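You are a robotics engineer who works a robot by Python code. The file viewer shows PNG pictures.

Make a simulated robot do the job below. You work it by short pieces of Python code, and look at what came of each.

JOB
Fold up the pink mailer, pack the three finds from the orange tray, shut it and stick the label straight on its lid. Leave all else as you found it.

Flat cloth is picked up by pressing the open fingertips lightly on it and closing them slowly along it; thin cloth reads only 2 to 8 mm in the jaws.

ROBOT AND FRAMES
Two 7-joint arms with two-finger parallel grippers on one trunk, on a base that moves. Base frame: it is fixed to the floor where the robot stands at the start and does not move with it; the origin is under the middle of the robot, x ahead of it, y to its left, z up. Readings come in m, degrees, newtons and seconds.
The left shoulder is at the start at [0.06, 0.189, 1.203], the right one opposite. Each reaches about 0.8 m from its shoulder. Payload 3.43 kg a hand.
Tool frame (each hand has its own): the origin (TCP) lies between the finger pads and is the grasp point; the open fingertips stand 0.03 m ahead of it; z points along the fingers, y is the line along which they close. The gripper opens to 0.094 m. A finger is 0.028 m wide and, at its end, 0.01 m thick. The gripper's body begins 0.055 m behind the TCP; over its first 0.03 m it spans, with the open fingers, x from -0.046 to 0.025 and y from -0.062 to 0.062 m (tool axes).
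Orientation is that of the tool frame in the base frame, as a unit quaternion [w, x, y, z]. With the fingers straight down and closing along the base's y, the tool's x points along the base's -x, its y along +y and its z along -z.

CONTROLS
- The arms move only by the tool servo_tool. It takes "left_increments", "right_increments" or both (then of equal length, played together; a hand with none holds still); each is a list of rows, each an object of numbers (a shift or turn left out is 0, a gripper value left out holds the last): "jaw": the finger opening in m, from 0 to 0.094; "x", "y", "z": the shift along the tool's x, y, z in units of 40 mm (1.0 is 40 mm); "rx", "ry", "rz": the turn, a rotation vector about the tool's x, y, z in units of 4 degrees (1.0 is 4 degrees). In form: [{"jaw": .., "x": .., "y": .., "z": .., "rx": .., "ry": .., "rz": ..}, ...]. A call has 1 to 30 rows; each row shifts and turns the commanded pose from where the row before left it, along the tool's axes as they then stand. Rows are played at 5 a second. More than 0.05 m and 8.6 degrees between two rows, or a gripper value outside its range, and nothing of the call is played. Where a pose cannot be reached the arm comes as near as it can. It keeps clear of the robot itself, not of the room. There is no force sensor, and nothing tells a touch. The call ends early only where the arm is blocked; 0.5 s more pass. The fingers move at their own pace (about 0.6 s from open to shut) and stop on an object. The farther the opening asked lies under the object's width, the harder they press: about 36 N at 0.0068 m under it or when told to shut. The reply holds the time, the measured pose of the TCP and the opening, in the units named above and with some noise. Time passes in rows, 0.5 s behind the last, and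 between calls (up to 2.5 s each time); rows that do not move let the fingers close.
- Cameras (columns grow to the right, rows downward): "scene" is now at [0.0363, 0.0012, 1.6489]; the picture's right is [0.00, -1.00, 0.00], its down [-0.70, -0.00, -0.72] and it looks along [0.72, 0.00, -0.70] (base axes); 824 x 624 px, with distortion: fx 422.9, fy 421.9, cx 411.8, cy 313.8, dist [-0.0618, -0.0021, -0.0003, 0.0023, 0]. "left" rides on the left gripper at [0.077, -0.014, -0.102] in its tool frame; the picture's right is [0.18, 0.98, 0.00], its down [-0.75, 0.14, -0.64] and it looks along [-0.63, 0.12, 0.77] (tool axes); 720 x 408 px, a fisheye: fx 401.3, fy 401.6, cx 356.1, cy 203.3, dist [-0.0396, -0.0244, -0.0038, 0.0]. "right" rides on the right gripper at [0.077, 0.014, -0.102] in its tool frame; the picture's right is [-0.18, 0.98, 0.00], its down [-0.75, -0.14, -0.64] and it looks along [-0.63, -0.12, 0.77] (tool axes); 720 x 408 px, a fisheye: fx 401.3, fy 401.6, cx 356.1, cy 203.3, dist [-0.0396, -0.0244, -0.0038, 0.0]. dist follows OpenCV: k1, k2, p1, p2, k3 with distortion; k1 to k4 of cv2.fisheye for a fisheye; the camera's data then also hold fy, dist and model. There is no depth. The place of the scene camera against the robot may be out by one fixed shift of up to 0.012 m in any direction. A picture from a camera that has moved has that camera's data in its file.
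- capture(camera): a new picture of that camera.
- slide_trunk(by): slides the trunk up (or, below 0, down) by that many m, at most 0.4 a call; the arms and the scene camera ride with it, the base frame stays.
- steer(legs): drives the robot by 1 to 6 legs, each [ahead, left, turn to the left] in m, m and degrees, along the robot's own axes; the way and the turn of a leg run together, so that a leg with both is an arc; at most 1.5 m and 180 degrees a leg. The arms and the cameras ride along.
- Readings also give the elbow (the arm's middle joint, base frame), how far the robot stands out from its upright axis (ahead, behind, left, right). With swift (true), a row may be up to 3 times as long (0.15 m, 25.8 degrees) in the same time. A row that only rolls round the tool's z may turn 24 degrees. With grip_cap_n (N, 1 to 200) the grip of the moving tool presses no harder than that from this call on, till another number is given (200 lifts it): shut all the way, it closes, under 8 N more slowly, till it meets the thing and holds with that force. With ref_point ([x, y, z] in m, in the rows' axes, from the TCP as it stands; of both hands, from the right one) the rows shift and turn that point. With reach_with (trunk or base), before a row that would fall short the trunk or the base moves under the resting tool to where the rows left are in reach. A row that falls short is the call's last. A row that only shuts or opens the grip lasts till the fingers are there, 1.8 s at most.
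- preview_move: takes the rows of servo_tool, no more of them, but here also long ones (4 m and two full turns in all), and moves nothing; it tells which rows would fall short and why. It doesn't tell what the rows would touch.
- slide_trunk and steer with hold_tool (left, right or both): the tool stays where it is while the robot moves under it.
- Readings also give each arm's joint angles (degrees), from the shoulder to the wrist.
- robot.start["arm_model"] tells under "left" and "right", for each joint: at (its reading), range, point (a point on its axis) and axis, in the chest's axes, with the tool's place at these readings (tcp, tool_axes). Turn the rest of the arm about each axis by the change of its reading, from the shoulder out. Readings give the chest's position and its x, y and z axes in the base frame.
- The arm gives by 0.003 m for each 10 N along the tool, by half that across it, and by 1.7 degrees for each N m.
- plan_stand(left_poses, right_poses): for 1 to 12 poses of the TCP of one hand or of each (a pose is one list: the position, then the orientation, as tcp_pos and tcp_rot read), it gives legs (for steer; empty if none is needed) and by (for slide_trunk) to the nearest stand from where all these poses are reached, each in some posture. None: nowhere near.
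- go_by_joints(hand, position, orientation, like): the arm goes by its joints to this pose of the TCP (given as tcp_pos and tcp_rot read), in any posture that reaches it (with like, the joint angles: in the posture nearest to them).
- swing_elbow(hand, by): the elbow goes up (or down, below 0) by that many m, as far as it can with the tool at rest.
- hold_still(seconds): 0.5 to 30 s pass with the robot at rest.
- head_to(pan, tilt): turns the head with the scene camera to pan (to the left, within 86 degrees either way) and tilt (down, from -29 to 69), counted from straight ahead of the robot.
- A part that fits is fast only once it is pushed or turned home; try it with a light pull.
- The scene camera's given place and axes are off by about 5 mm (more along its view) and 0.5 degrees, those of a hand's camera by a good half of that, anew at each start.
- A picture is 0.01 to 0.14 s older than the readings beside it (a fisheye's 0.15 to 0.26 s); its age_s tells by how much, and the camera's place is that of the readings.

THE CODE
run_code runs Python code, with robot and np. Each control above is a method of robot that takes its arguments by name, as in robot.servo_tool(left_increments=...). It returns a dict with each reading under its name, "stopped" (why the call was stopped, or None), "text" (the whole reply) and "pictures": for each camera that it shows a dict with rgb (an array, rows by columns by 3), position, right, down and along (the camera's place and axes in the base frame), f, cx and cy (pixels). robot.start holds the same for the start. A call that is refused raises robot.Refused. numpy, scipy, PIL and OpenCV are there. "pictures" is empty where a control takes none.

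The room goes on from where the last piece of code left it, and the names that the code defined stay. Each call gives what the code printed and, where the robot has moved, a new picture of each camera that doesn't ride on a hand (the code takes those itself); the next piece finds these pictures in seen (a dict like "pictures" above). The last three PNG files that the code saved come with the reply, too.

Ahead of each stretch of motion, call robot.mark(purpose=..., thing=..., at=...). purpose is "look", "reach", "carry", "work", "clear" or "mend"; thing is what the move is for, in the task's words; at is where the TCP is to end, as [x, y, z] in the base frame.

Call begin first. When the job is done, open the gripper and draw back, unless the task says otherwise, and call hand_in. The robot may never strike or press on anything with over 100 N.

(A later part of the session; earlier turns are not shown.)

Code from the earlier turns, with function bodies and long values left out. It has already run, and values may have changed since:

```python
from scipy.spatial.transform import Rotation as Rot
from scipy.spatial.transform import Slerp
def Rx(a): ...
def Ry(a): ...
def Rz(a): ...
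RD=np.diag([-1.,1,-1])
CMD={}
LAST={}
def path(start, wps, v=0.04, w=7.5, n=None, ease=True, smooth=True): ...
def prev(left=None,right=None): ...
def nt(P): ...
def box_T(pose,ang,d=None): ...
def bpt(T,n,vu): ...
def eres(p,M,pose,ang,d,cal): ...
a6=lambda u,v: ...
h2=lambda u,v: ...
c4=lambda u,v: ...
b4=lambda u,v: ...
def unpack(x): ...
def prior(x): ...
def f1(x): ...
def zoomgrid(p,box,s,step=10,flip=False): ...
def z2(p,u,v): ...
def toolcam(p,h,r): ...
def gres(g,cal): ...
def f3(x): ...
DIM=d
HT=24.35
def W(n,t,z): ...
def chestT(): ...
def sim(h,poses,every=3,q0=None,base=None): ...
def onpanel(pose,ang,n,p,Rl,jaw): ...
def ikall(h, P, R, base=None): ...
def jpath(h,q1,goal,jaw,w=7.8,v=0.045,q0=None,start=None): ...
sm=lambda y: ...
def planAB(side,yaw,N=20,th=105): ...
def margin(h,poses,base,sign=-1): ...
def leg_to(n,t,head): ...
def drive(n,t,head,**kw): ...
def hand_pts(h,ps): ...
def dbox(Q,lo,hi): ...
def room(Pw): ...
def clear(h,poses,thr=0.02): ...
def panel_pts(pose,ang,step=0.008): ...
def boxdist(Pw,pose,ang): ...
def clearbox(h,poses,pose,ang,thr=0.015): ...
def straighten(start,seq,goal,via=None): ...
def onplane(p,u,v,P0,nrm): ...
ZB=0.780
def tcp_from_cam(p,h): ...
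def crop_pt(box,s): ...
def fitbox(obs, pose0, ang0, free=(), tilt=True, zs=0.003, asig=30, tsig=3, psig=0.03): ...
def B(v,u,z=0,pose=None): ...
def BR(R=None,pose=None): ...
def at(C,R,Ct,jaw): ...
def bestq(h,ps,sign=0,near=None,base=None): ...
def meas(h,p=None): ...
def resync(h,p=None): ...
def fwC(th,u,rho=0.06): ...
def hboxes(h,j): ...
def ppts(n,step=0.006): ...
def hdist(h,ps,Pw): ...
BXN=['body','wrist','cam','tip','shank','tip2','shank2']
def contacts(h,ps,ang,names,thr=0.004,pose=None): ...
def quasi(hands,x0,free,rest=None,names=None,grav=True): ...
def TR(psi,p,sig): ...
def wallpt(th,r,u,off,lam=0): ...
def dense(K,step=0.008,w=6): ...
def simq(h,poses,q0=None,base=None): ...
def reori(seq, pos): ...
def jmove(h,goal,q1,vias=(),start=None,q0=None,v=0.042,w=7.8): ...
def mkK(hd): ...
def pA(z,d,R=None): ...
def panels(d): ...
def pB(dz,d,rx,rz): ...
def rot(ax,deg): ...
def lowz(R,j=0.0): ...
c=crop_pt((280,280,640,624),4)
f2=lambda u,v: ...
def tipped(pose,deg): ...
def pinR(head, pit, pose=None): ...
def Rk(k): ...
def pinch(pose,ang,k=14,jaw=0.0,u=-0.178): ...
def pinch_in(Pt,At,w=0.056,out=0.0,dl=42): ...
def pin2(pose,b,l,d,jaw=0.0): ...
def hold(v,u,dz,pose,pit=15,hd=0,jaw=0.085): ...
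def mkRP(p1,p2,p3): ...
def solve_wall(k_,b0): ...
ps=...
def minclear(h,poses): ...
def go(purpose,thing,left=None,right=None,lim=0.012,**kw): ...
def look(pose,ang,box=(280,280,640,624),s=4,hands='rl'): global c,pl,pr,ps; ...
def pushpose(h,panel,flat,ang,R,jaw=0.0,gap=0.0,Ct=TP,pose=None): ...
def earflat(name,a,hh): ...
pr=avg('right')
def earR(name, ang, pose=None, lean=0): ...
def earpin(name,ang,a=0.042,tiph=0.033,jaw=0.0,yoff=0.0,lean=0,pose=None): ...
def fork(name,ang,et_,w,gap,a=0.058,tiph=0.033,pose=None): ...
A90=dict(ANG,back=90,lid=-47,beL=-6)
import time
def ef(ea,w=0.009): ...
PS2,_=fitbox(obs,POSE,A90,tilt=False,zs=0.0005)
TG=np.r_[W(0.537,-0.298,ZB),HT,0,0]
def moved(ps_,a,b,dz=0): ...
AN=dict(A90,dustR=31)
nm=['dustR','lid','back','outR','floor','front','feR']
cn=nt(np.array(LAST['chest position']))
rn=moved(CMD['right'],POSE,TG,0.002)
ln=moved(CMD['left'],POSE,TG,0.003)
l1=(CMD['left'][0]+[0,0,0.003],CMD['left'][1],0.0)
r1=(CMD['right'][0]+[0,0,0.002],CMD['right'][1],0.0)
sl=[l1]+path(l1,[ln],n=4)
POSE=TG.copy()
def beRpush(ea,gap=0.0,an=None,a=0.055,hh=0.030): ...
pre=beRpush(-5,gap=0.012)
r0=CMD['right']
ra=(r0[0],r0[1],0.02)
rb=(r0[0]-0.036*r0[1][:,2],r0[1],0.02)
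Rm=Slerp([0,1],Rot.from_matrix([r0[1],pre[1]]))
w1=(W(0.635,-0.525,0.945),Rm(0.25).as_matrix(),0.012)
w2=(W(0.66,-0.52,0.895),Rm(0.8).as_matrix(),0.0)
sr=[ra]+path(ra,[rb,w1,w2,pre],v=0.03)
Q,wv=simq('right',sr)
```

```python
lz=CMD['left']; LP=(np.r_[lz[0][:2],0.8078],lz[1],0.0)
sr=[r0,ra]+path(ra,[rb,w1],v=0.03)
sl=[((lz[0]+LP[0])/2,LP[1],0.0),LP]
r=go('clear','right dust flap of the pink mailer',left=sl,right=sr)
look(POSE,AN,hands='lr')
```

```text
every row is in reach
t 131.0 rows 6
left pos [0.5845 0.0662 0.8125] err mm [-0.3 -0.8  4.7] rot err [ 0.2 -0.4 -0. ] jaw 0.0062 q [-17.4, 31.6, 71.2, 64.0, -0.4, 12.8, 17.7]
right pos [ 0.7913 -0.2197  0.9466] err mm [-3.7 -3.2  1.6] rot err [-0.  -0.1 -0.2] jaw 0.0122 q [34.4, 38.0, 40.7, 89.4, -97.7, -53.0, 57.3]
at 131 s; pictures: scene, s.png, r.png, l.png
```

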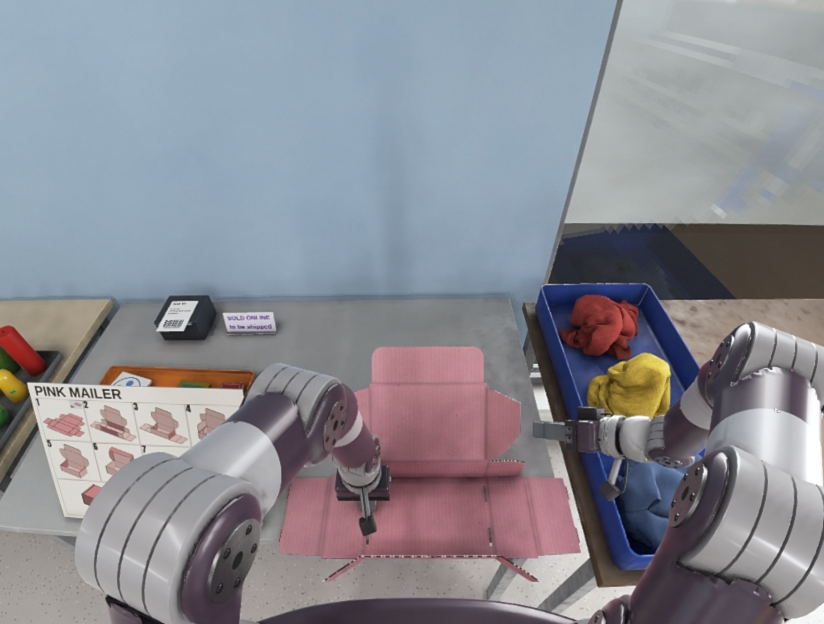

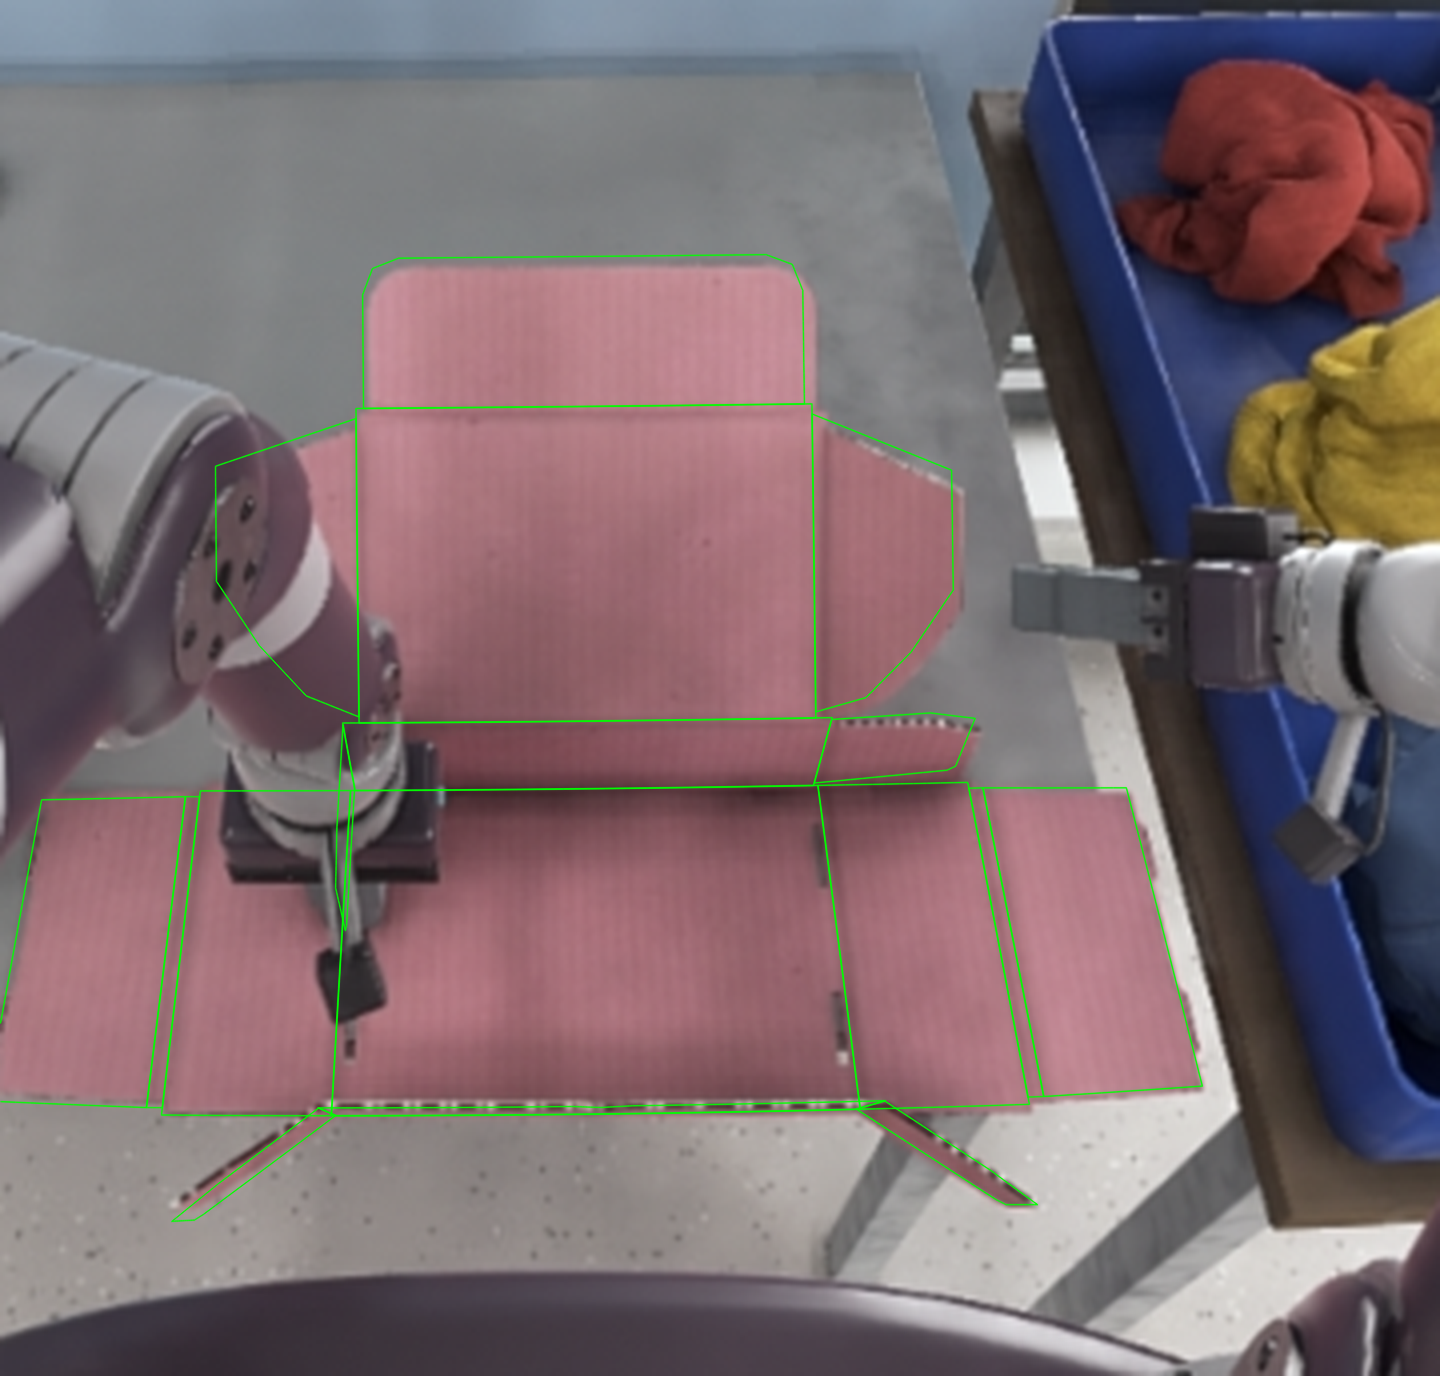

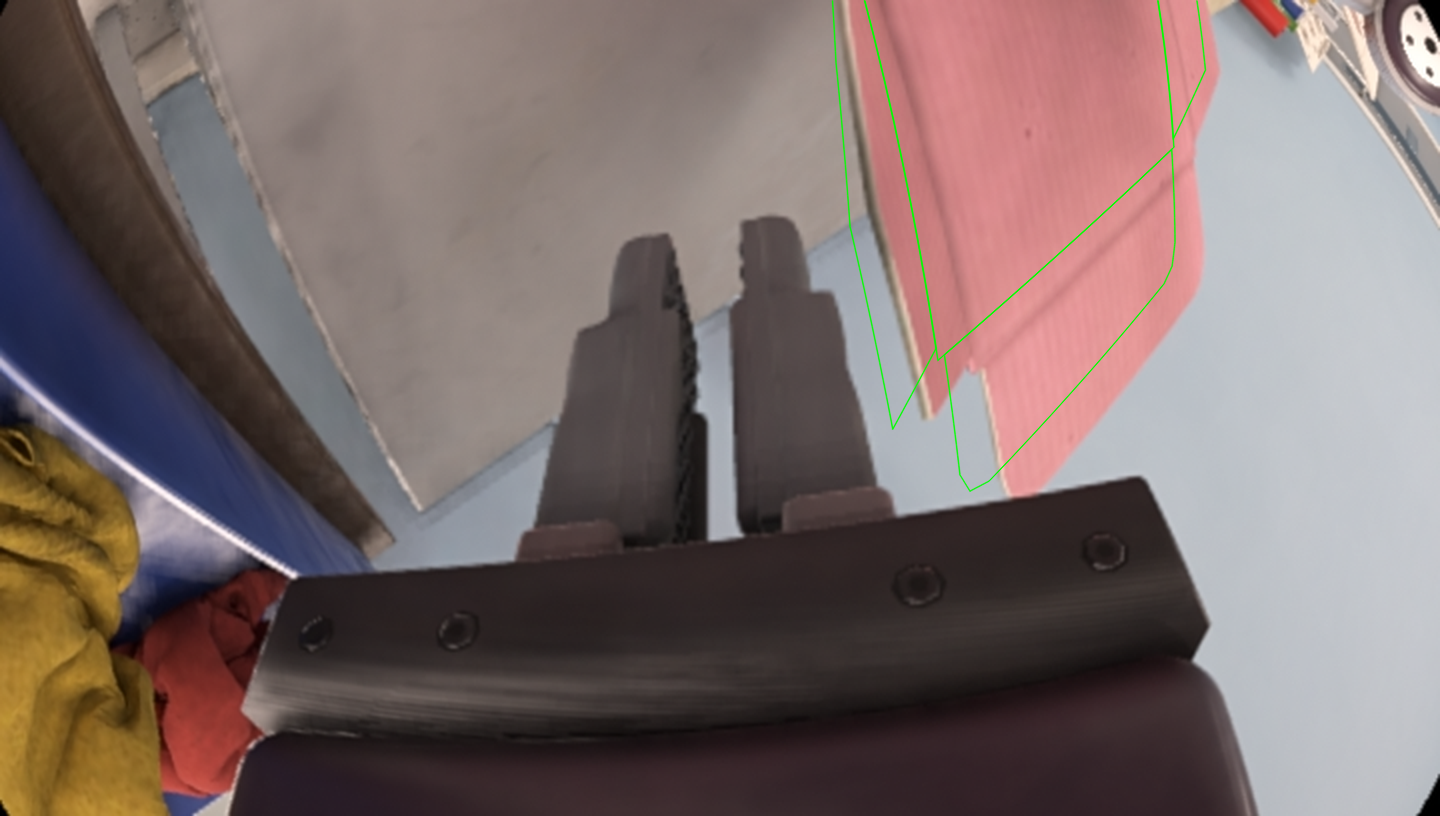

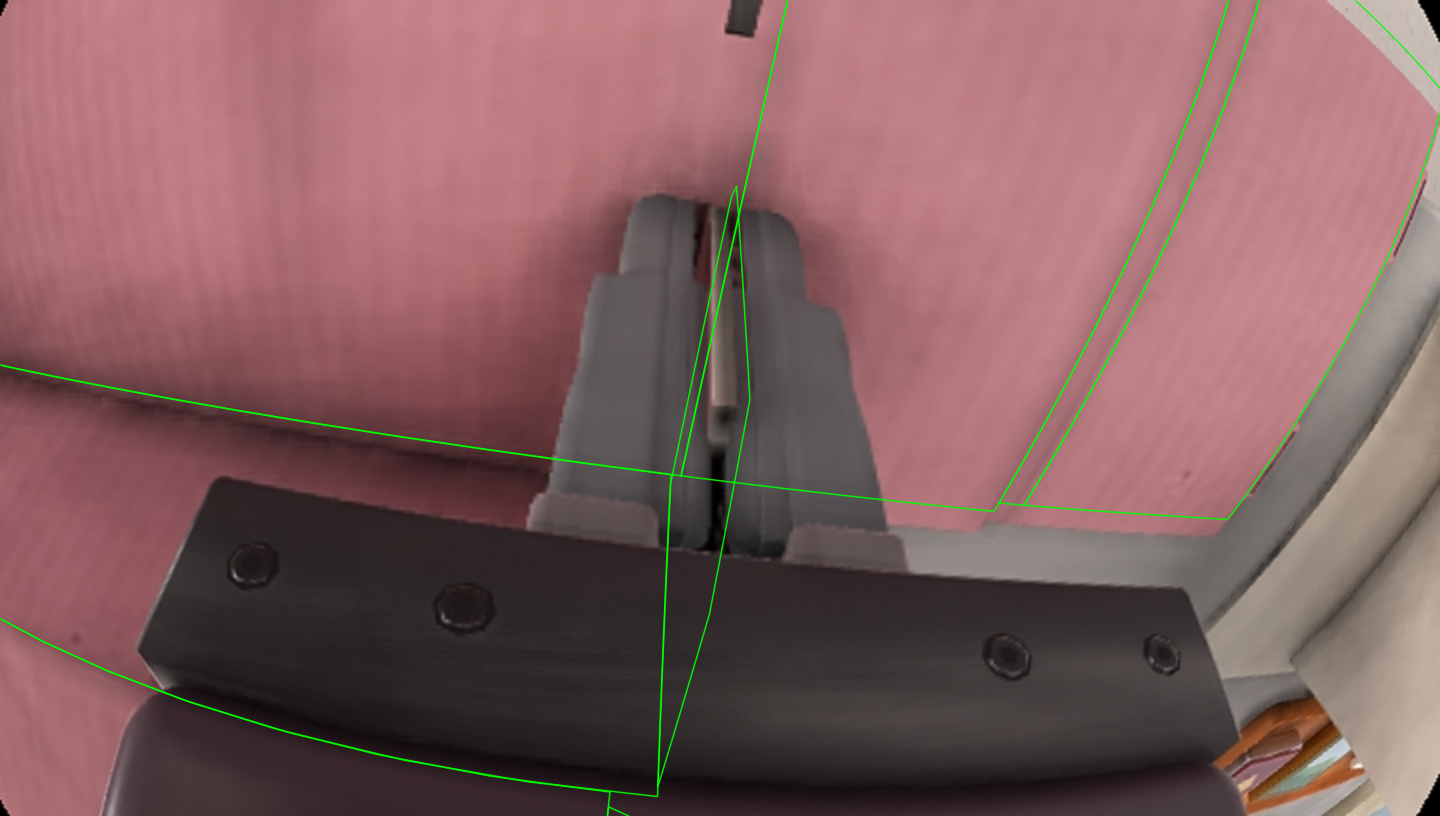

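```python
P_=panels(DIM); print(np.round(P_['dustR'][3],3).tolist()); print(np.round(P_['tuck'][3],3).tolist())
obs=[(ps,'inR',2,c(1127,789)),(ps,'inR',1,c(1201,1090)),(ps,'inL',2,c(42,796)),(ps,'outL',1,c(164,1112)),(ps,'outR',1,c(1030,1108)),
 (ps,'dustR',4,c(964,492)),(ps,'dustR',3,c(964,606)),(ps,'lid',2,c(824,415)),(ps,'beR',3,c(981,729)),(pr,'dustR',4,h2(930,417)),(pr,'lid',2,h2(974,368)),(pr,'lid',1,h2(1192,160)),(ps,'feR',3,c(1032,1200)),(ps,'feL',3,c(175,1203))]
PS,AF=fitbox(obs,POSE,AN,free=('back','lid','dustR','beR','front','feR','feL'),tilt=False,zs=0.0005)
AN=dict(AF); AN['back']=min(AN['back'],91)
for ea in (-5,10,25,40,55,70,85,100,115,130,145):
    p_=beRpush(ea); print(ea,np.round(nt(p_[0]),3),contacts('right',p_,dict(AN,beR=ea),nm,0.015))
```

```text
[[0.16, -0.113], [0.171, -0.139], [0.196, -0.162], [0.228, -0.183], [0.285, -0.183], [0.308, -0.113]]
[[0.313, 0.109], [0.37, 0.109], [0.383, 0.104], [0.388, 0.091], [0.388, -0.091], [0.383, -0.104], [0.37, -0.109], [0.313, -0.109]]
[[0.4, 0.7], [0.3, 0.3], [0.6, -0.4], [-0.7, -0.6], [-0.4, -0.1], [-0.4, -0.3], [-0.9, 0.9], [-0.6, 0.1], [-0.4, 0.1], [-0.0, 5.4], [-0.8, -0.1], [2.5, -5.4], [-0.3, -0.2], [-0.3, 0.2]]
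nt [ 0.5373 -0.2984  0.7795] skew -0.5 tilt [0. 0.] {'back': (92.2, 0.8), 'lid': (-43.8, 1.0), 'dustR': (31.3, 0.5), 'beR': (-2.9, 1.2), 'front': (83.9, 1.6), 'feR': (-36.7, 1.6), 'feL': (-37.5, 1.6)}
-5 [ 0.638 -0.487  0.836] {}
10 [ 0.622 -0.491  0.836] {}
25 [ 0.606 -0.49   0.836] {}
40 [ 0.592 -0.486  0.836] {'dustR:body': 11.6}
55 [ 0.578 -0.476  0.836] {'dustR:body': 5.9}
70 [ 0.567 -0.464  0.836] {'dustR:body': 13.9}
85 [ 0.56  -0.448  0.836] {}
100 [ 0.557 -0.432  0.836] {}
115 [ 0.557 -0.42   0.836] {}
130 [ 0.561 -0.406  0.836] {}
145 [ 0.568 -0.395  0.836] {'dustR:body': 10.4}
at 131 s; pictures: none, as the robot has not moved
```

```python
POSE=PS.copy(); POSE[2]=ZB
def beRpush(ea,gap=0.0,an=None,a=0.055,hh=0.030):
    f=np.clip((ea+5)/150,0,1); R=TR(92-26*f**0.7,33-6*f,0)
    return pushpose('right','beR',earflat('beR',a,hh),dict(an or AN,beR=ea),R,gap=gap)
for ea in (-5,25,40,55,70,85,130,145):
    p_=beRpush(ea); print(ea,np.round(nt(p_[0]),3),contacts('right',p_,dict(AN,beR=ea),nm,0.015),contacts('right',p_,dict(AN,beR=ea),['beR'],0.003))
pre=beRpush(-3,gap=0.010)
w2=(W(0.66,-0.52,0.895),Slerp([0,1],Rot.from_matrix([CMD['right'][1],pre[1]]))(0.75).as_matrix(),0.0)
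sr=path(CMD['right'],[w2,pre],v=0.03)
bad=[contacts('right',p_,AN,['dustR','lid','back','beR','outR','inR'],0.008) for p_ in sr]; print(bad)
if not any(bad):
    r=go('reach','right back ear of the pink mailer',right=sr)
    look(POSE,AN,hands='r')
```

```text
-5 [ 0.636 -0.49   0.836] {} {'beR:tip': 0.9, 'beR:shank': 0.8}
25 [ 0.604 -0.492  0.835] {} {'beR:tip': 0.8, 'beR:shank': 2.3}
40 [ 0.589 -0.488  0.835] {} {'beR:tip': 0.9, 'beR:shank': 3.0}
55 [ 0.575 -0.478  0.835] {'dustR:body': 13.3} {'beR:tip': 1.1}
70 [ 0.564 -0.466  0.835] {} {'beR:tip': 1.2}
85 [ 0.557 -0.449  0.835] {} {'beR:tip': 0.8}
130 [ 0.559 -0.408  0.836] {} {'beR:tip': 0.9}
145 [ 0.566 -0.395  0.836] {'dustR:body': 13.6} {'beR:tip': 0.9}
[{}, {}, {}, {}, {}, {}, {}]
every row is in reach
t 132.8 rows 7
right pos [ 0.7843 -0.1818  0.8361] err mm [-3.8 -0.2  0.4] rot err [0.2 0.4 0.1] jaw 0.0 q [19.6, 63.6, 21.9, 76.8, -130.4, -42.4, 116.1]
at 133 s; pictures: scene, s.png, r.png
```

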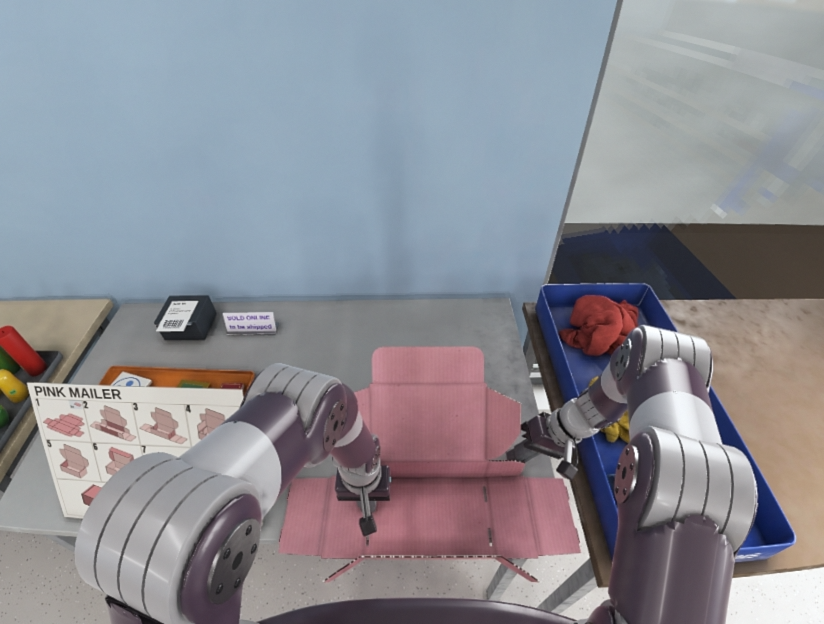

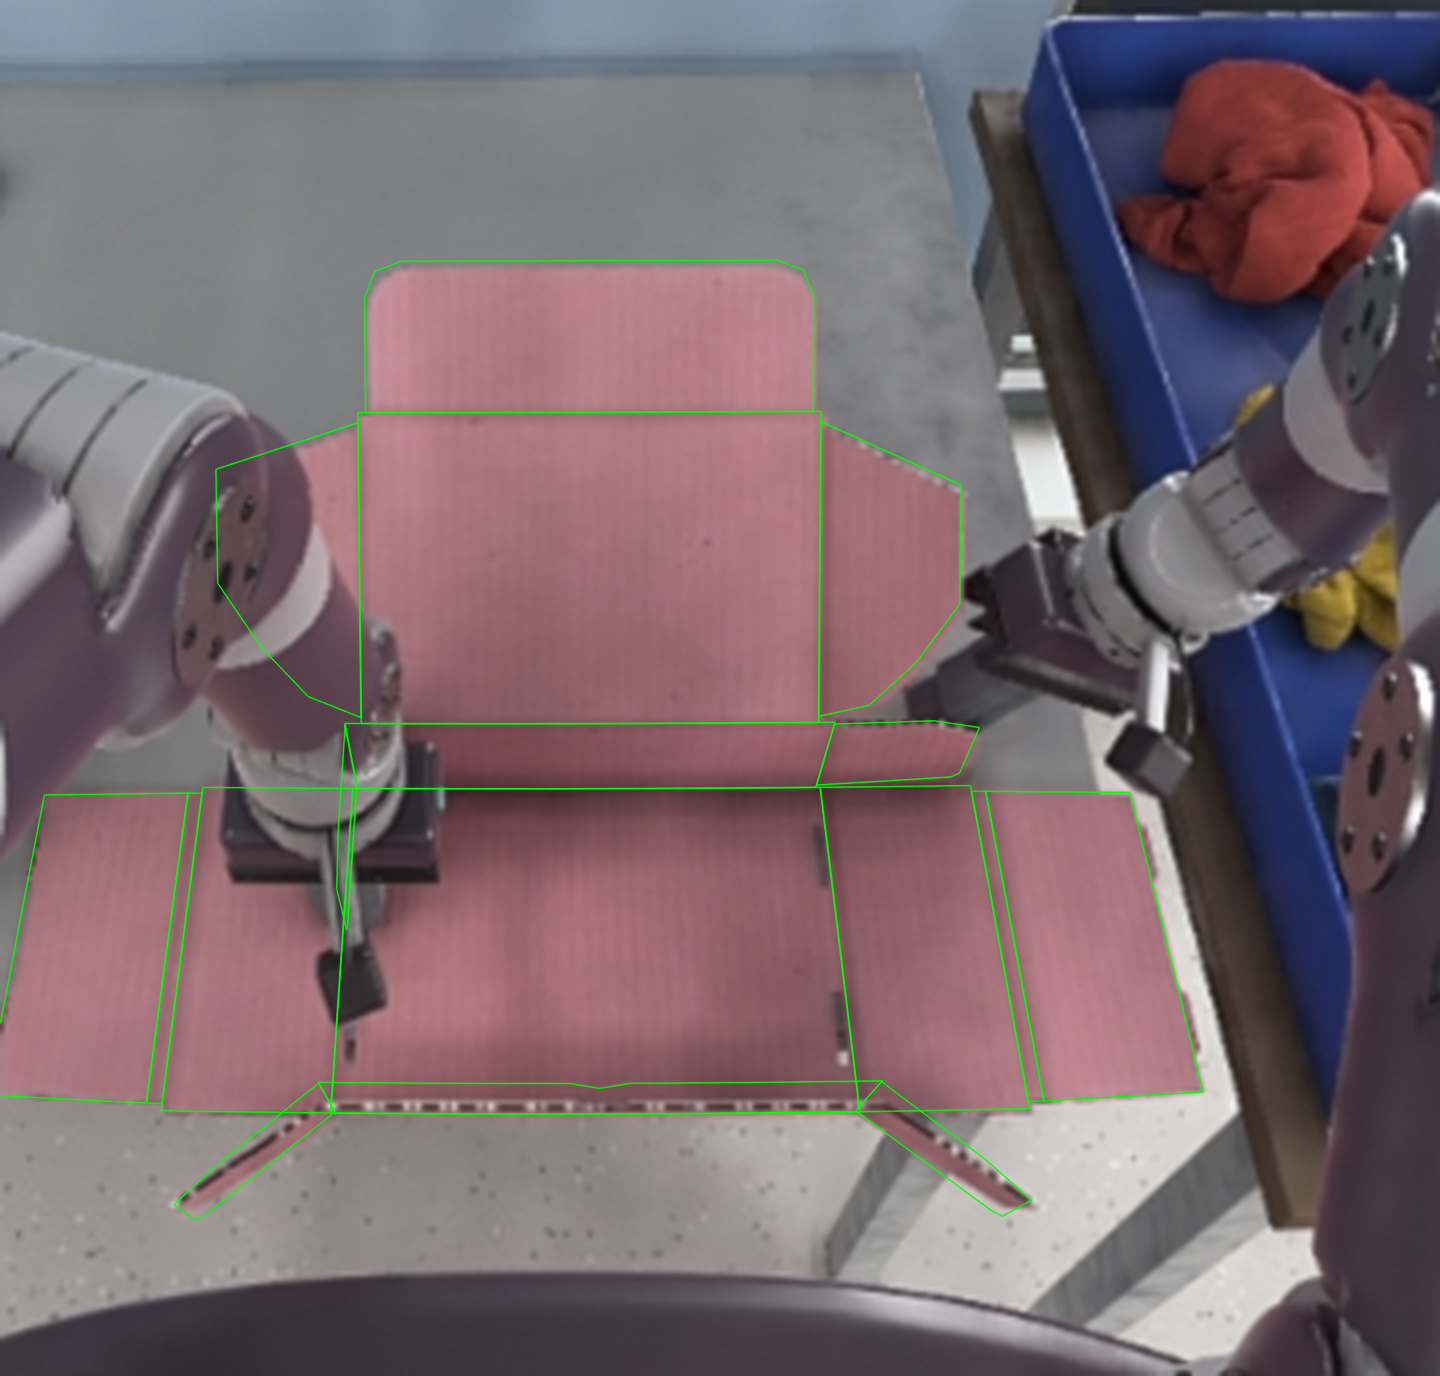

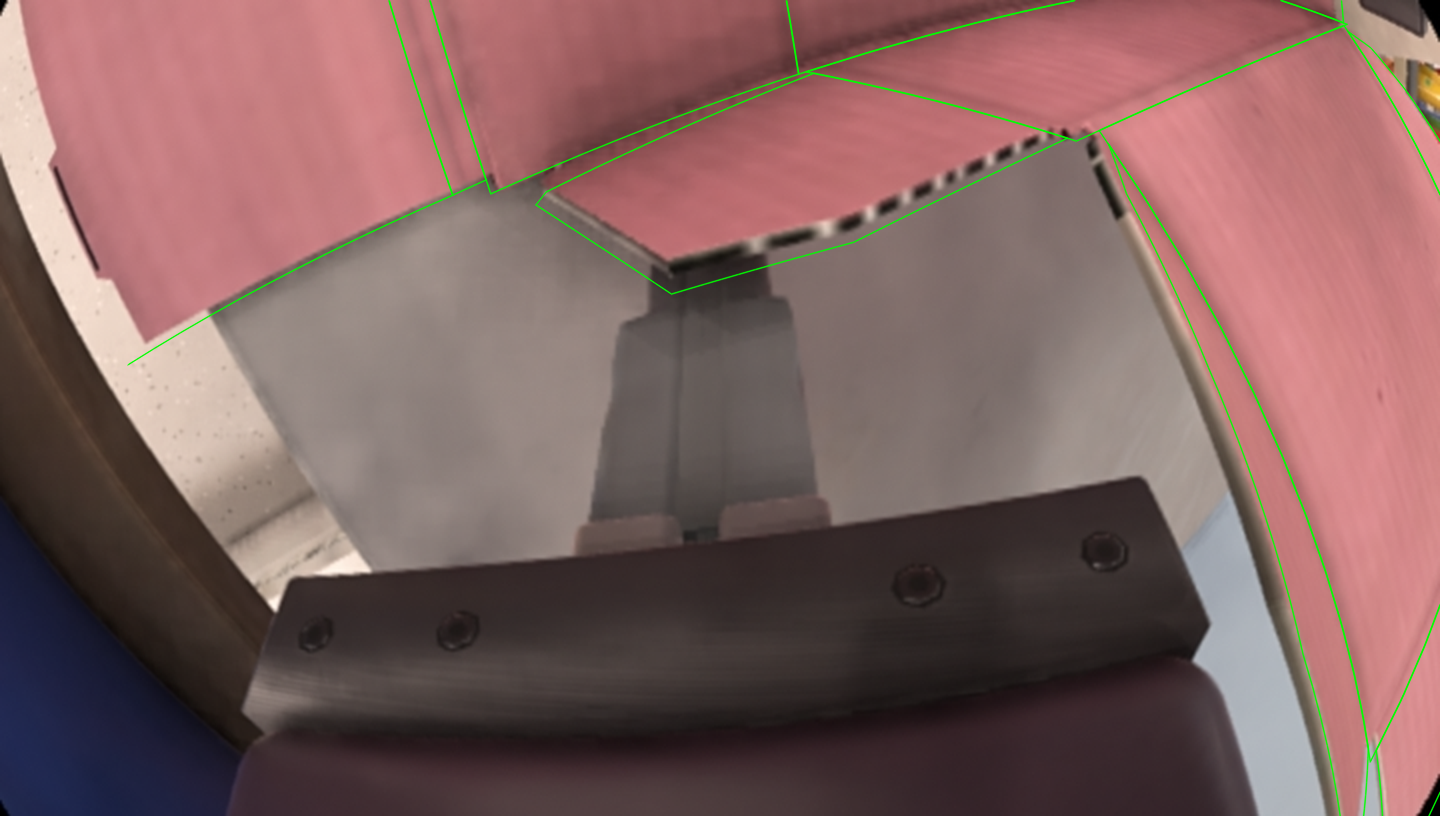

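```python
AN.update(front=77.5,feL=-35,feR=-34)
K=[beRpush(ea) for ea in (0,15,30,45,60,75,90,105,120,135,150)]
sr=path(CMD['right'],K,v=0.016)
Kb=[beRpush(ea,hh=h_) for ea,h_ in ((125,0.033),(100,0.038),(80,0.045))]
Kb.append((Kb[-1][0]+W(-0.02,-0.022,0.012),Kb[-1][1],0.0))
sr+=path(sr[-1],Kb,v=0.028)
print(len(sr),[contacts('right',p_,AN,['dustR','lid','back'],0.008) for p_ in sr])
r=go('work','right back ear of the pink mailer',right=sr)
look(POSE,dict(AN,beR=77),hands='r')
```

```text
17 [{}, {}, {}, {}, {}, {}, {}, {}, {}, {}, {}, {}, {}, {}, {}, {}, {}]
every row is in reach
t 136.6 rows 17
right pos [ 0.685  -0.2114  0.8635] err mm [-1.7  0.2  1.3] rot err [ 0.3 -0.1  0.2] jaw 0.0 q [23.5, 35.4, 50.5, 94.7, -96.3, -29.7, 72.9]
at 137 s; pictures: scene, s.png, r.png
```

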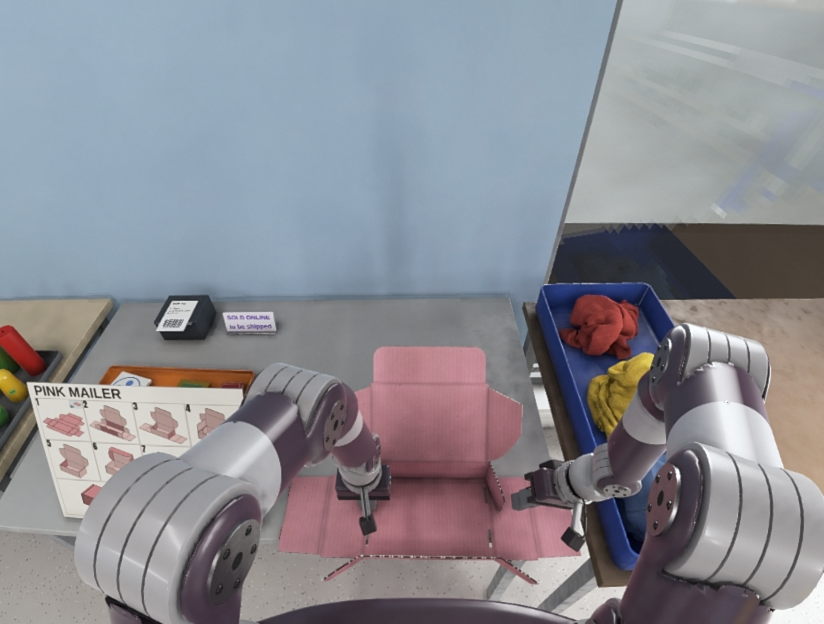

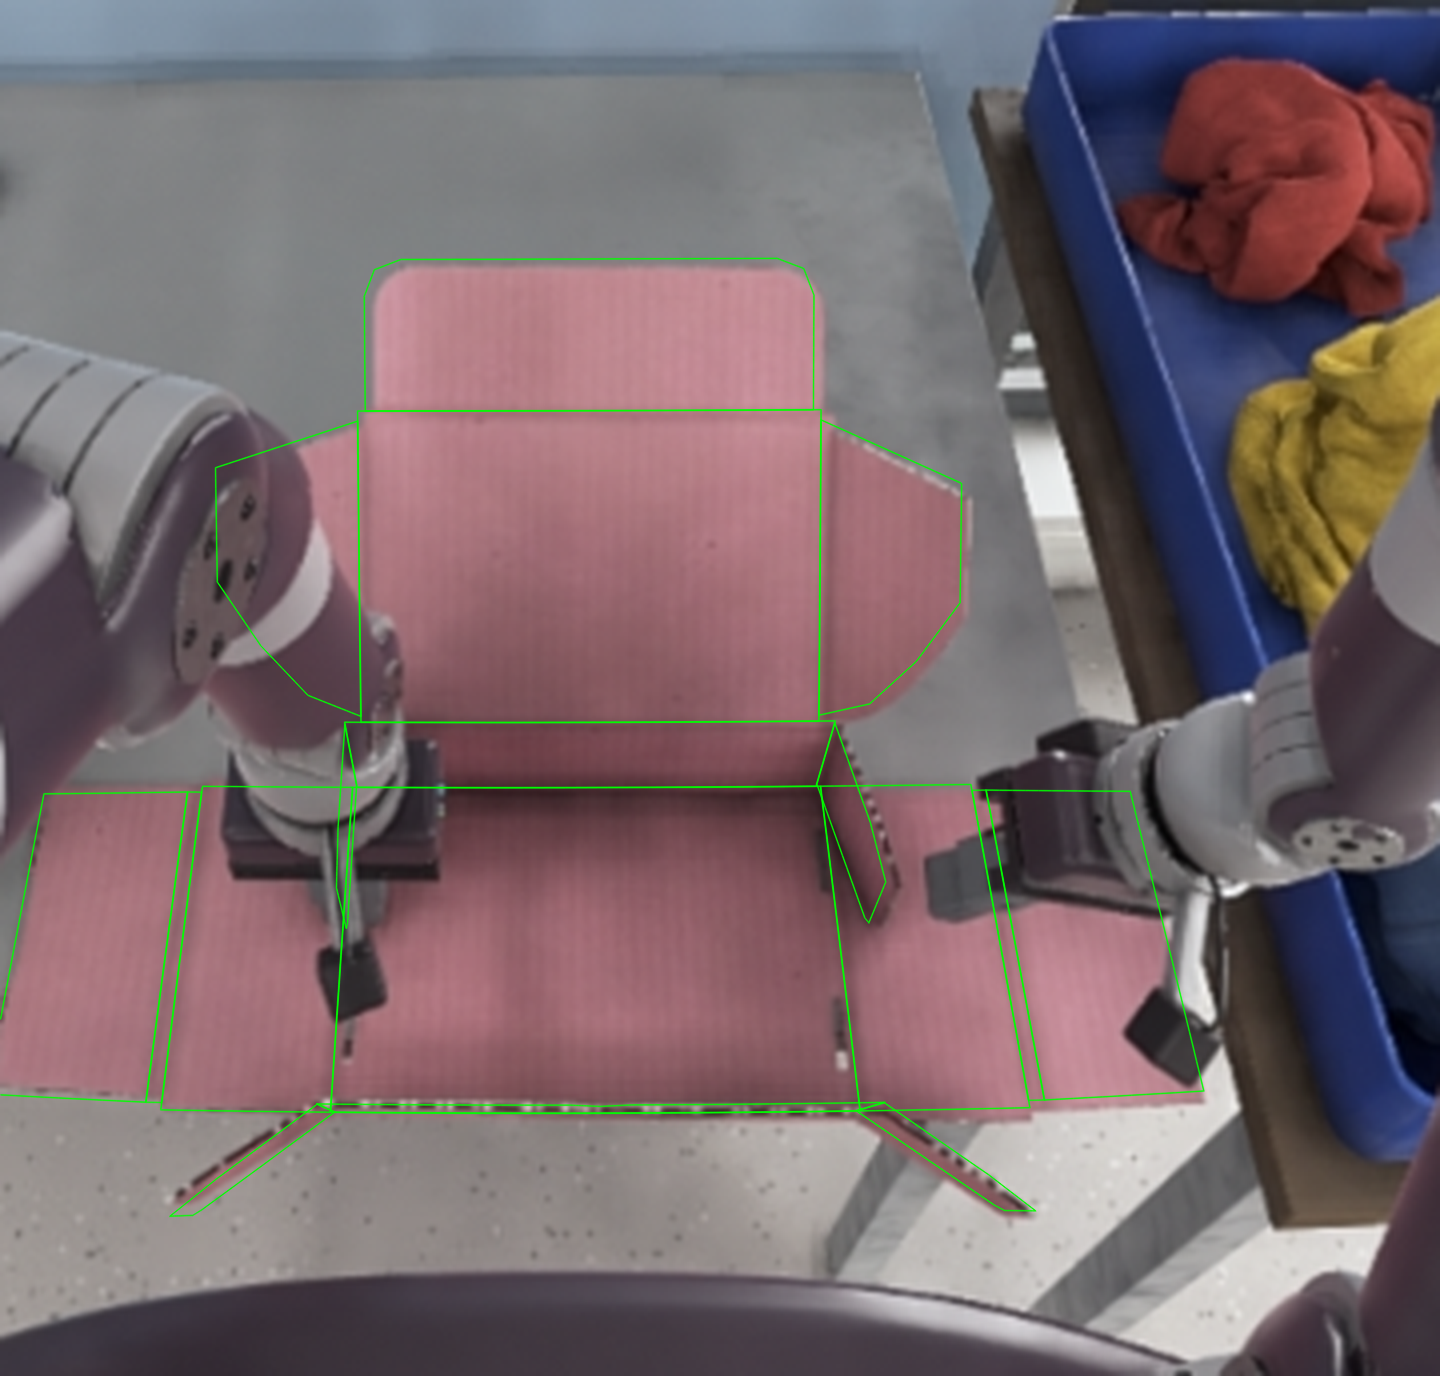

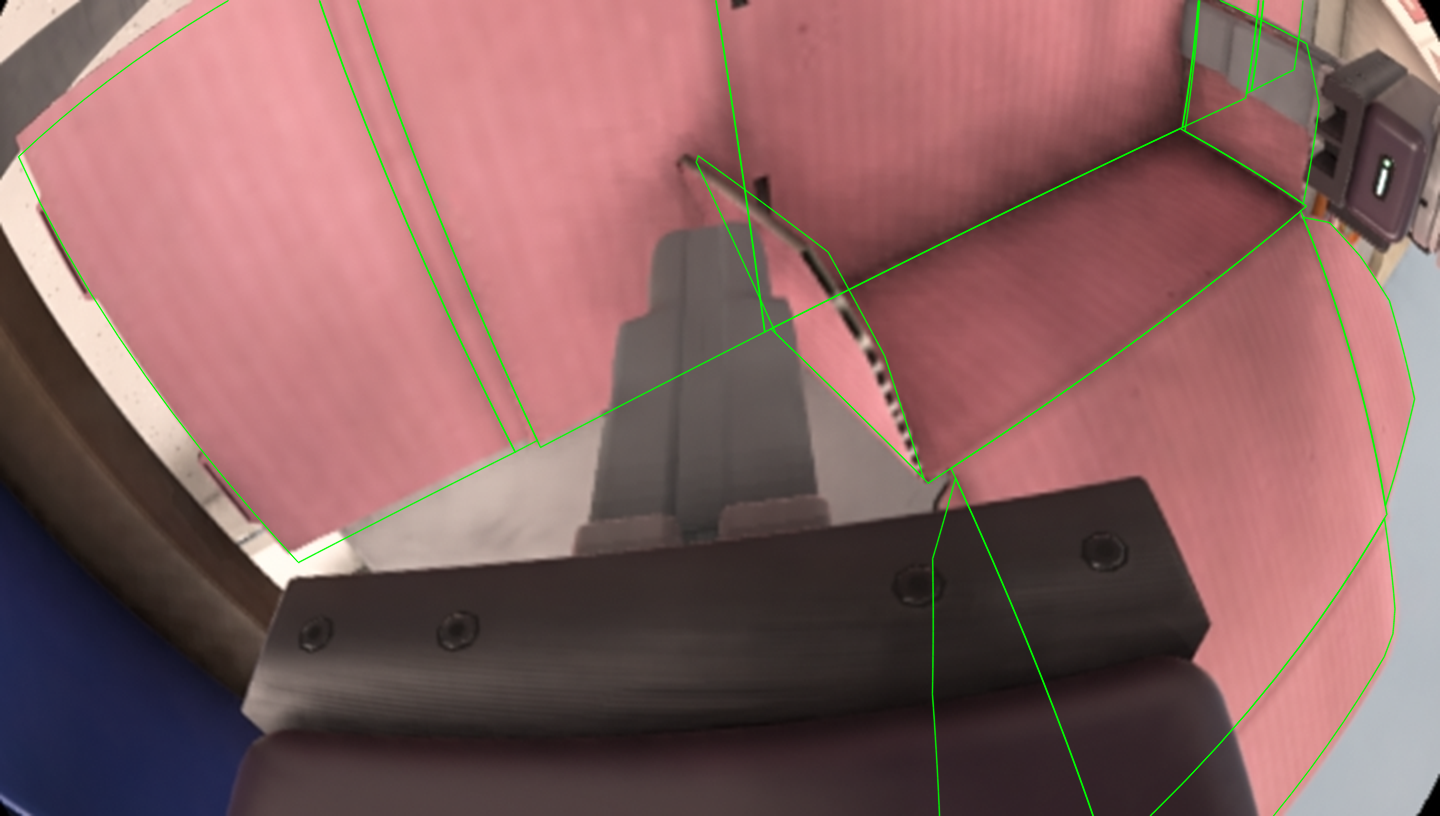

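```python
from scipy.optimize import minimize
obs=[(ps,'inR',1,c(1203,1099)),(ps,'inL',2,c(44,791)),(ps,'outL',1,c(162,1108)),(ps,'outR',1,c(1030,1119)),(ps,'outL',2,c(202,783)),
 (ps,'dustR',4,c(971,500)),(ps,'lid',2,c(832,417)),(ps,'beR',3,c(899,884)),(pr,'beR',3,h2(805,250)),(pr,'inR',1,h2(16,137)),(pr,'inR',2,h2(289,551)),(pr,'outR',2,h2(535,441))]
PS,AF=fitbox(obs,POSE,dict(AN,beR=72),free=('back','lid','dustR','beR'),tilt=False,zs=0.0005)
POSE=PS.copy(); POSE[2]=ZB; AN=dict(AF)
W2=DIM['W2'];Ho=DIM['Ho'];Ws=DIM['Ws'];Hi=DIM['Hi']
def sideang(S,a,b,g=None,base=None): return dict(base or AN,**{'out'+S:a,'top'+S:b,'in'+S:b if g is None else g})
def sideR(S,p,rho,yaw=0,pose=None):
    s=1 if S=='R' else -1
    return BR(Rx(s*rho)@Rz(s*yaw)@Ry(-p)@RD,pose)
def wz(a,b,g,s):   # point on the inner wall, (w,z), and its absolute angle
    d=lambda x:np.array([np.cos(np.radians(x)),np.sin(np.radians(x))])
    return np.array([W2,0])+Ho*d(a)+Ws*d(a+b)+s*d(a+b+g)
def sidekey(h,S,a,b,p,rho,jaw,s,v,yaw=0,gap=0.0,pose=None):
    sg=1 if S=='R' else -1; R=sideR(S,p,rho,yaw,pose); an=sideang(S,a,b); P_,T_=box_T(POSE if pose is None else pose,an)
    X=bpt(T_,'in'+S,[v,-sg*(W2+Ho+Ws+s)])[0]; N=-T_['in'+S][0][:,2]
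    Pw=np.vstack([bpt(T_,n+S,ppts(n+S)) for n in ('in','top','out')])
    for off in np.arange(0.06,-0.01,-0.0005):
        p_=at(X+N*off,R,(0,sg*(jaw/2+0.004),0.03),jaw)
        if hdist(h,p_,Pw).min()<0.0012+gap: break
    return p_
def plierkey(h,S,a,b,p,s1,s2,v,pose=None,extra=0.0):
    # inner fingertip on the inner wall s1 from its hinge, outer one on the outer wall s2 below its top
    sg=1 if S=='R' else -1; nrm=lambda x:np.array([np.sin(np.radians(x)),-np.cos(np.radians(x))])
    A=wz(a,b,b,s1)+0.0012*nrm(a+2*b); Bo=np.array([W2,0])+(Ho-s2)*np.array([np.cos(np.radians(a)),np.sin(np.radians(a))])+0.0012*nrm(a)
    d=A-Bo; rho=np.degrees(np.arctan2(d[1],-d[0])); jaw=np.linalg.norm(d)+extra; m=(A+Bo)/2
    R=sideR(S,p,rho,0,pose); return at(B(v,-sg*m[0],m[1],pose),R,(0.014 if p>5 else 0,0,0.03),jaw),rho
for b in (35,45,55,65,75,82,88,90):
    k_,rho=plierkey('right','R',90,b,25,0.050,0.046,0.0); print(b,round(rho,1),round(k_[2],4),np.round(nt(k_[0]),3))
```

```text
[[0.0, 0.5], [0.3, -0.2], [-1.0, -0.2], [-0.5, -0.9], [0.3, 0.3], [-0.1, -0.1], [-0.9, 0.8], [-0.8, 0.6], [-0.0, 0.2], [-0.4, -0.1], [0.0, 1.5], [-0.2, -0.7]]
nt [ 0.536  -0.298   0.7798] skew -1.2 tilt [-0.  0.] {'back': (91.5, 0.2), 'lid': (-40.4, 1.0), 'dustR': (29.8, 3.0), 'beR': (72.9, 0.3)}
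35 53.5 0.0875 [ 0.533 -0.423  0.869]
45 42.9 0.0771 [ 0.534 -0.417  0.864]
55 32.1 0.0646 [ 0.534 -0.413  0.859]
65 20.9 0.0504 [ 0.534 -0.411  0.854]
75 8.6 0.0349 [ 0.534 -0.41   0.849]
82 -1.7 0.0236 [ 0.534 -0.41   0.846]
88 -14.8 0.0138 [ 0.534 -0.407  0.844]
90 -22.0 0.0107 [ 0.534 -0.405  0.842]
at 137 s; pictures: none, as the robot has not moved
```

```python
def sideKeys(h,S,pose=None,v0=-0.052):
    K=[];D=[]
    for a,b,p,rho,jaw,s,v,yaw in [(0,0,65,0,0.006,0.025,v0,0),(15,3,62,8,0.012,0.027,v0,0),(30,7,55,20,0.03,0.031,-0.045,0),(45,11,48,30,0.045,0.036,-0.035,0),(60,15,40,38,0.06,0.041,-0.025,0),(75,20,34,43,0.075,0.046,-0.012,0),(88,28,29,46,0.086,0.050,-0.003,0)]:
        K.append(sidekey(h,S,a,b,p,rho,jaw,s,v,yaw,pose=pose)); D.append((a,b))
    for b,p,s_ in ((38,26,0.047),(45,25,0.048),(55,23,0.049),(65,21,0.05),(75,19,0.05),(82,17,0.05),(87,15,0.05)):
        K.append(plierkey(h,S,90,b,p,s_,s_,0.0,pose=pose,extra=0.002)[0]); D.append((90,b))
    return K,D
def sim_side(h,S,poses,mu=0.0,x0=(0,0,0),r0=(0,0,0),pose=None,show=4,stop=90.5):
    pose=POSE if pose is None else pose; sg=1 if S=='R' else -1
    vv=np.arange(-0.0753,0.076,0.003); so=np.arange(0.01,Ho,0.003); si=np.arange(0,Hi+0.001,0.003)
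    O=B(0,0,0,pose); Rb=BR(None,pose); d=lambda x:np.array([np.cos(np.radians(x)),np.sin(np.radians(x))])
    def pts(x):
        a,b,g=x; q=np.vstack([np.array([W2,0])+so[:,None]*d(a),np.array([W2,0])+Ho*d(a)+Ws*d(a+b)+si[:,None]*d(a+b+g)])
        return (np.c_[np.repeat(vv,len(q)),np.tile(-sg*q[:,0],len(vv)),np.tile(q[:,1],len(vv))])@Rb.T+O
    x=np.array(x0,float); r=np.array(r0,float); k=0.0033*np.pi/180; kc=3000.; fprev=None; out=[]
    for i,ps_ in enumerate(poses):
        bx=hboxes(h,ps_[2]); Q0=(pts(x)-ps_[0])@ps_[1]; near=[np.where(dbox(Q0,lo,hi)<0.012)[0] for lo,hi in bx]
        def pen(x):
            Q=(pts(x)-ps_[0])@ps_[1]; o=[]
            for (lo,hi),ix in zip(bx,near):
                if len(ix): dd=0.0012-dbox(Q[ix],lo,hi); j=dd.argmax(); o.append((max(dd[j],0),ix[j]))
                else: o.append((0,0))
            return o,Q
        def E(x):
            o,Q=pen(x); e=0.5*k*((x-r)**2).sum()+0.5*kc*sum(p*p for p,_ in o)+0.5*k*200*(max(x[0]-stop,0)**2+min(x[0],0)**2)
            if mu and fprev:
                for bi,f,ix,q0,j0 in fprev:
                    sh=np.array([0,(ps_[2]-j0)/2*(1 if bi in (3,4) else -1 if bi in (5,6) else 0),0]); sl=Q[ix]-q0-sh; e+=mu*f*np.sqrt(sl@sl+0.0003**2)
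            return e*1e3
        for it in range(2):
            x=minimize(E,x,method='Nelder-Mead',options=dict(xatol=0.05,fatol=1e-4,initial_simplex=np.vstack([x,x+np.eye(3)*0.7]),maxfev=200)).x
            r=np.where(x-r>25.5+0.587*r,(x-25.5)/1.587,r)
        o,Q=pen(x); fprev=[(bi,min(kc*p,6),ix,Q[ix],ps_[2]) for bi,(p,ix) in enumerate(o) if p>0]
        out.append((x.copy(),{BXN[bi]+(':out' if ix%(len(so)+len(si))<len(so) else ':in%.0f'%(1000*si[ix%(len(so)+len(si))-len(so)])):round(kc*p,1) for bi,(p,ix) in enumerate(o) if p>0}))
    return out,r
KS,DS=sideKeys('right','R')
for k_,d_ in zip(KS,DS): print(d_,np.round(nt(k_[0]),3),round(k_[2],3),contacts('right',k_,sideang('R',*d_,base=dict(AN,beR=88,feR=88)),['front','back','dustR','lid','floor','feR','beR'],0.008),{k:round(v,3) for k,v in minclear('right',[k_]).items() if v<0.03})
segs=[path(a_,[b_],v=0.002,w=1.5,ease=False) for a_,b_ in zip(KS[:-1],KS[1:])]; idx=np.cumsum([len(s_) for s_ in segs])-1; dn=sum(segs,[])
t0=time.time()
for mu in (0,0.8):
    o,r_=sim_side('right','R',dn,mu)
    for i,d_ in zip(idx,DS[1:]): print(mu,d_,np.round(o[i][0]),o[i][1])
print(time.time()-t0)
```

```text
(0, 0) [ 0.452 -0.539  0.765] 0.006 {} {('table', 'finger'): 0.006, ('nb', 'body'): 0.009}
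(15, 3) [ 0.452 -0.552  0.796] 0.012 {} {('table', 'finger'): 0.018, ('nb', 'body'): 0.009, ('bin', 'body'): 0.024}
(30, 7) [ 0.461 -0.561  0.835] 0.03 {} {('table', 'finger'): 0.028, ('nb', 'finger'): 0.03, ('bin', 'body'): 0.003}
(45, 11) [ 0.474 -0.539  0.875] 0.045 {} {}
(60, 15) [ 0.487 -0.513  0.894] 0.06 {} {}
(75, 20) [ 0.504 -0.477  0.9  ] 0.075 {} {}
(88, 28) [ 0.516 -0.436  0.886] 0.086 {} {}
(90, 38) [ 0.533 -0.423  0.866] 0.085 {'beR:tip2': 3.1} {('table', 'finger'): 0.029}
(90, 45) [ 0.534 -0.419  0.862] 0.079 {'beR:tip2': 2.9} {('table', 'finger'): 0.029}
(90, 55) [ 0.535 -0.415  0.857] 0.068 {'beR:tip2': 2.5} {('table', 'finger'): 0.029}
(90, 65) [ 0.536 -0.413  0.851] 0.054 {'beR:tip2': 2.3} {('table', 'finger'): 0.029}
(90, 75) [ 0.537 -0.414  0.846] 0.038 {'beR:tip2': 2.1} {}
(90, 82) [ 0.538 -0.416  0.844] 0.026 {'beR:tip2': 2.0, 'beR:shank2': 5.5} {}
(90, 87) [ 0.539 -0.417  0.843] 0.017 {'feR:tip2': 8.0, 'feR:shank2': 7.7, 'beR:tip2': 1.9, 'beR:shank2': 3.3} {}
0 (15, 3) [14.  5.  4.] {'shank:in30': np.float64(0.5)}
0 (30, 7) [26. 12. 11.] {'shank:in63': np.float64(0.9)}
0 (45, 11) [44. 13. 11.] {'shank:in45': np.float64(0.8)}
0 (60, 15) [61. 15. 12.] {'tip:in36': np.float64(1.8)}
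0 (75, 20) [77. 19. 16.] {'tip:in48': np.float64(2.4)}
0 (88, 28) [89. 29. 25.] {'tip:in45': np.float64(1.9)}
0 (90, 38) [91. 41. 28.] {'tip:in48': np.float64(4.8)}
0 (90, 45) [91. 49. 34.] {'tip:in48': np.float64(5.1)}
0 (90, 55) [91. 62. 42.] {'tip:in48': np.float64(4.5)}
0 (90, 65) [91. 75. 49.] {'tip:in48': np.float64(4.9)}
0 (90, 75) [90. 86. 59.] {'tip:in48': np.float64(5.8)}
0 (90, 82) [84. 82. 76.] {'tip:in51': np.float64(3.0), 'tip2:out': np.float64(5.2), 'shank2:out': np.float64(3.0)}
0 (90, 87) [87. 85. 84.] {'tip:in48': np.float64(3.3), 'tip2:out': np.float64(1.8), 'shank2:out': np.float64(1.8)}
0.8 (15, 3) [15.  5.  4.] {'shank:in30': np.float64(0.6)}
0.8 (30, 7) [27. 11. 10.] {'shank:in60': np.float64(0.7)}
0.8 (45, 11) [45. 11. 10.] {'shank:in45': np.float64(0.8)}
0.8 (60, 15) [64. 11.  8.] {'tip:in36': np.float64(1.4)}
0.8 (75, 20) [79. 16. 14.] {'tip:in45': np.float64(2.3)}
0.8 (88, 28) [91. 29. 22.] {'tip:in45': np.float64(2.0)}
0.8 (90, 38) [91. 42. 29.] {'tip:in48': np.float64(3.5)}
0.8 (90, 45) [91. 50. 33.] {'tip:in48': np.float64(4.1)}
0.8 (90, 55) [91. 62. 41.] {'tip:in48': np.float64(4.5)}
0.8 (90, 65) [91. 76. 48.] {'tip:in48': np.float64(4.8)}
0.8 (90, 75) [87. 84. 60.] {'tip:in51': np.float64(4.6), 'tip2:out': np.float64(0.4)}
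0.8 (90, 82) [86. 89. 69.] {'tip:in48': np.float64(4.9), 'tip2:out': np.float64(3.1)}
0.8 (90, 87) [87. 84. 84.] {'tip:in48': np.float64(4.1), 'tip2:out': np.float64(2.5), 'shank2:out': np.float64(2.7)}
28.62892723083496
at 137 s; pictures: none, as the robot has not moved
```

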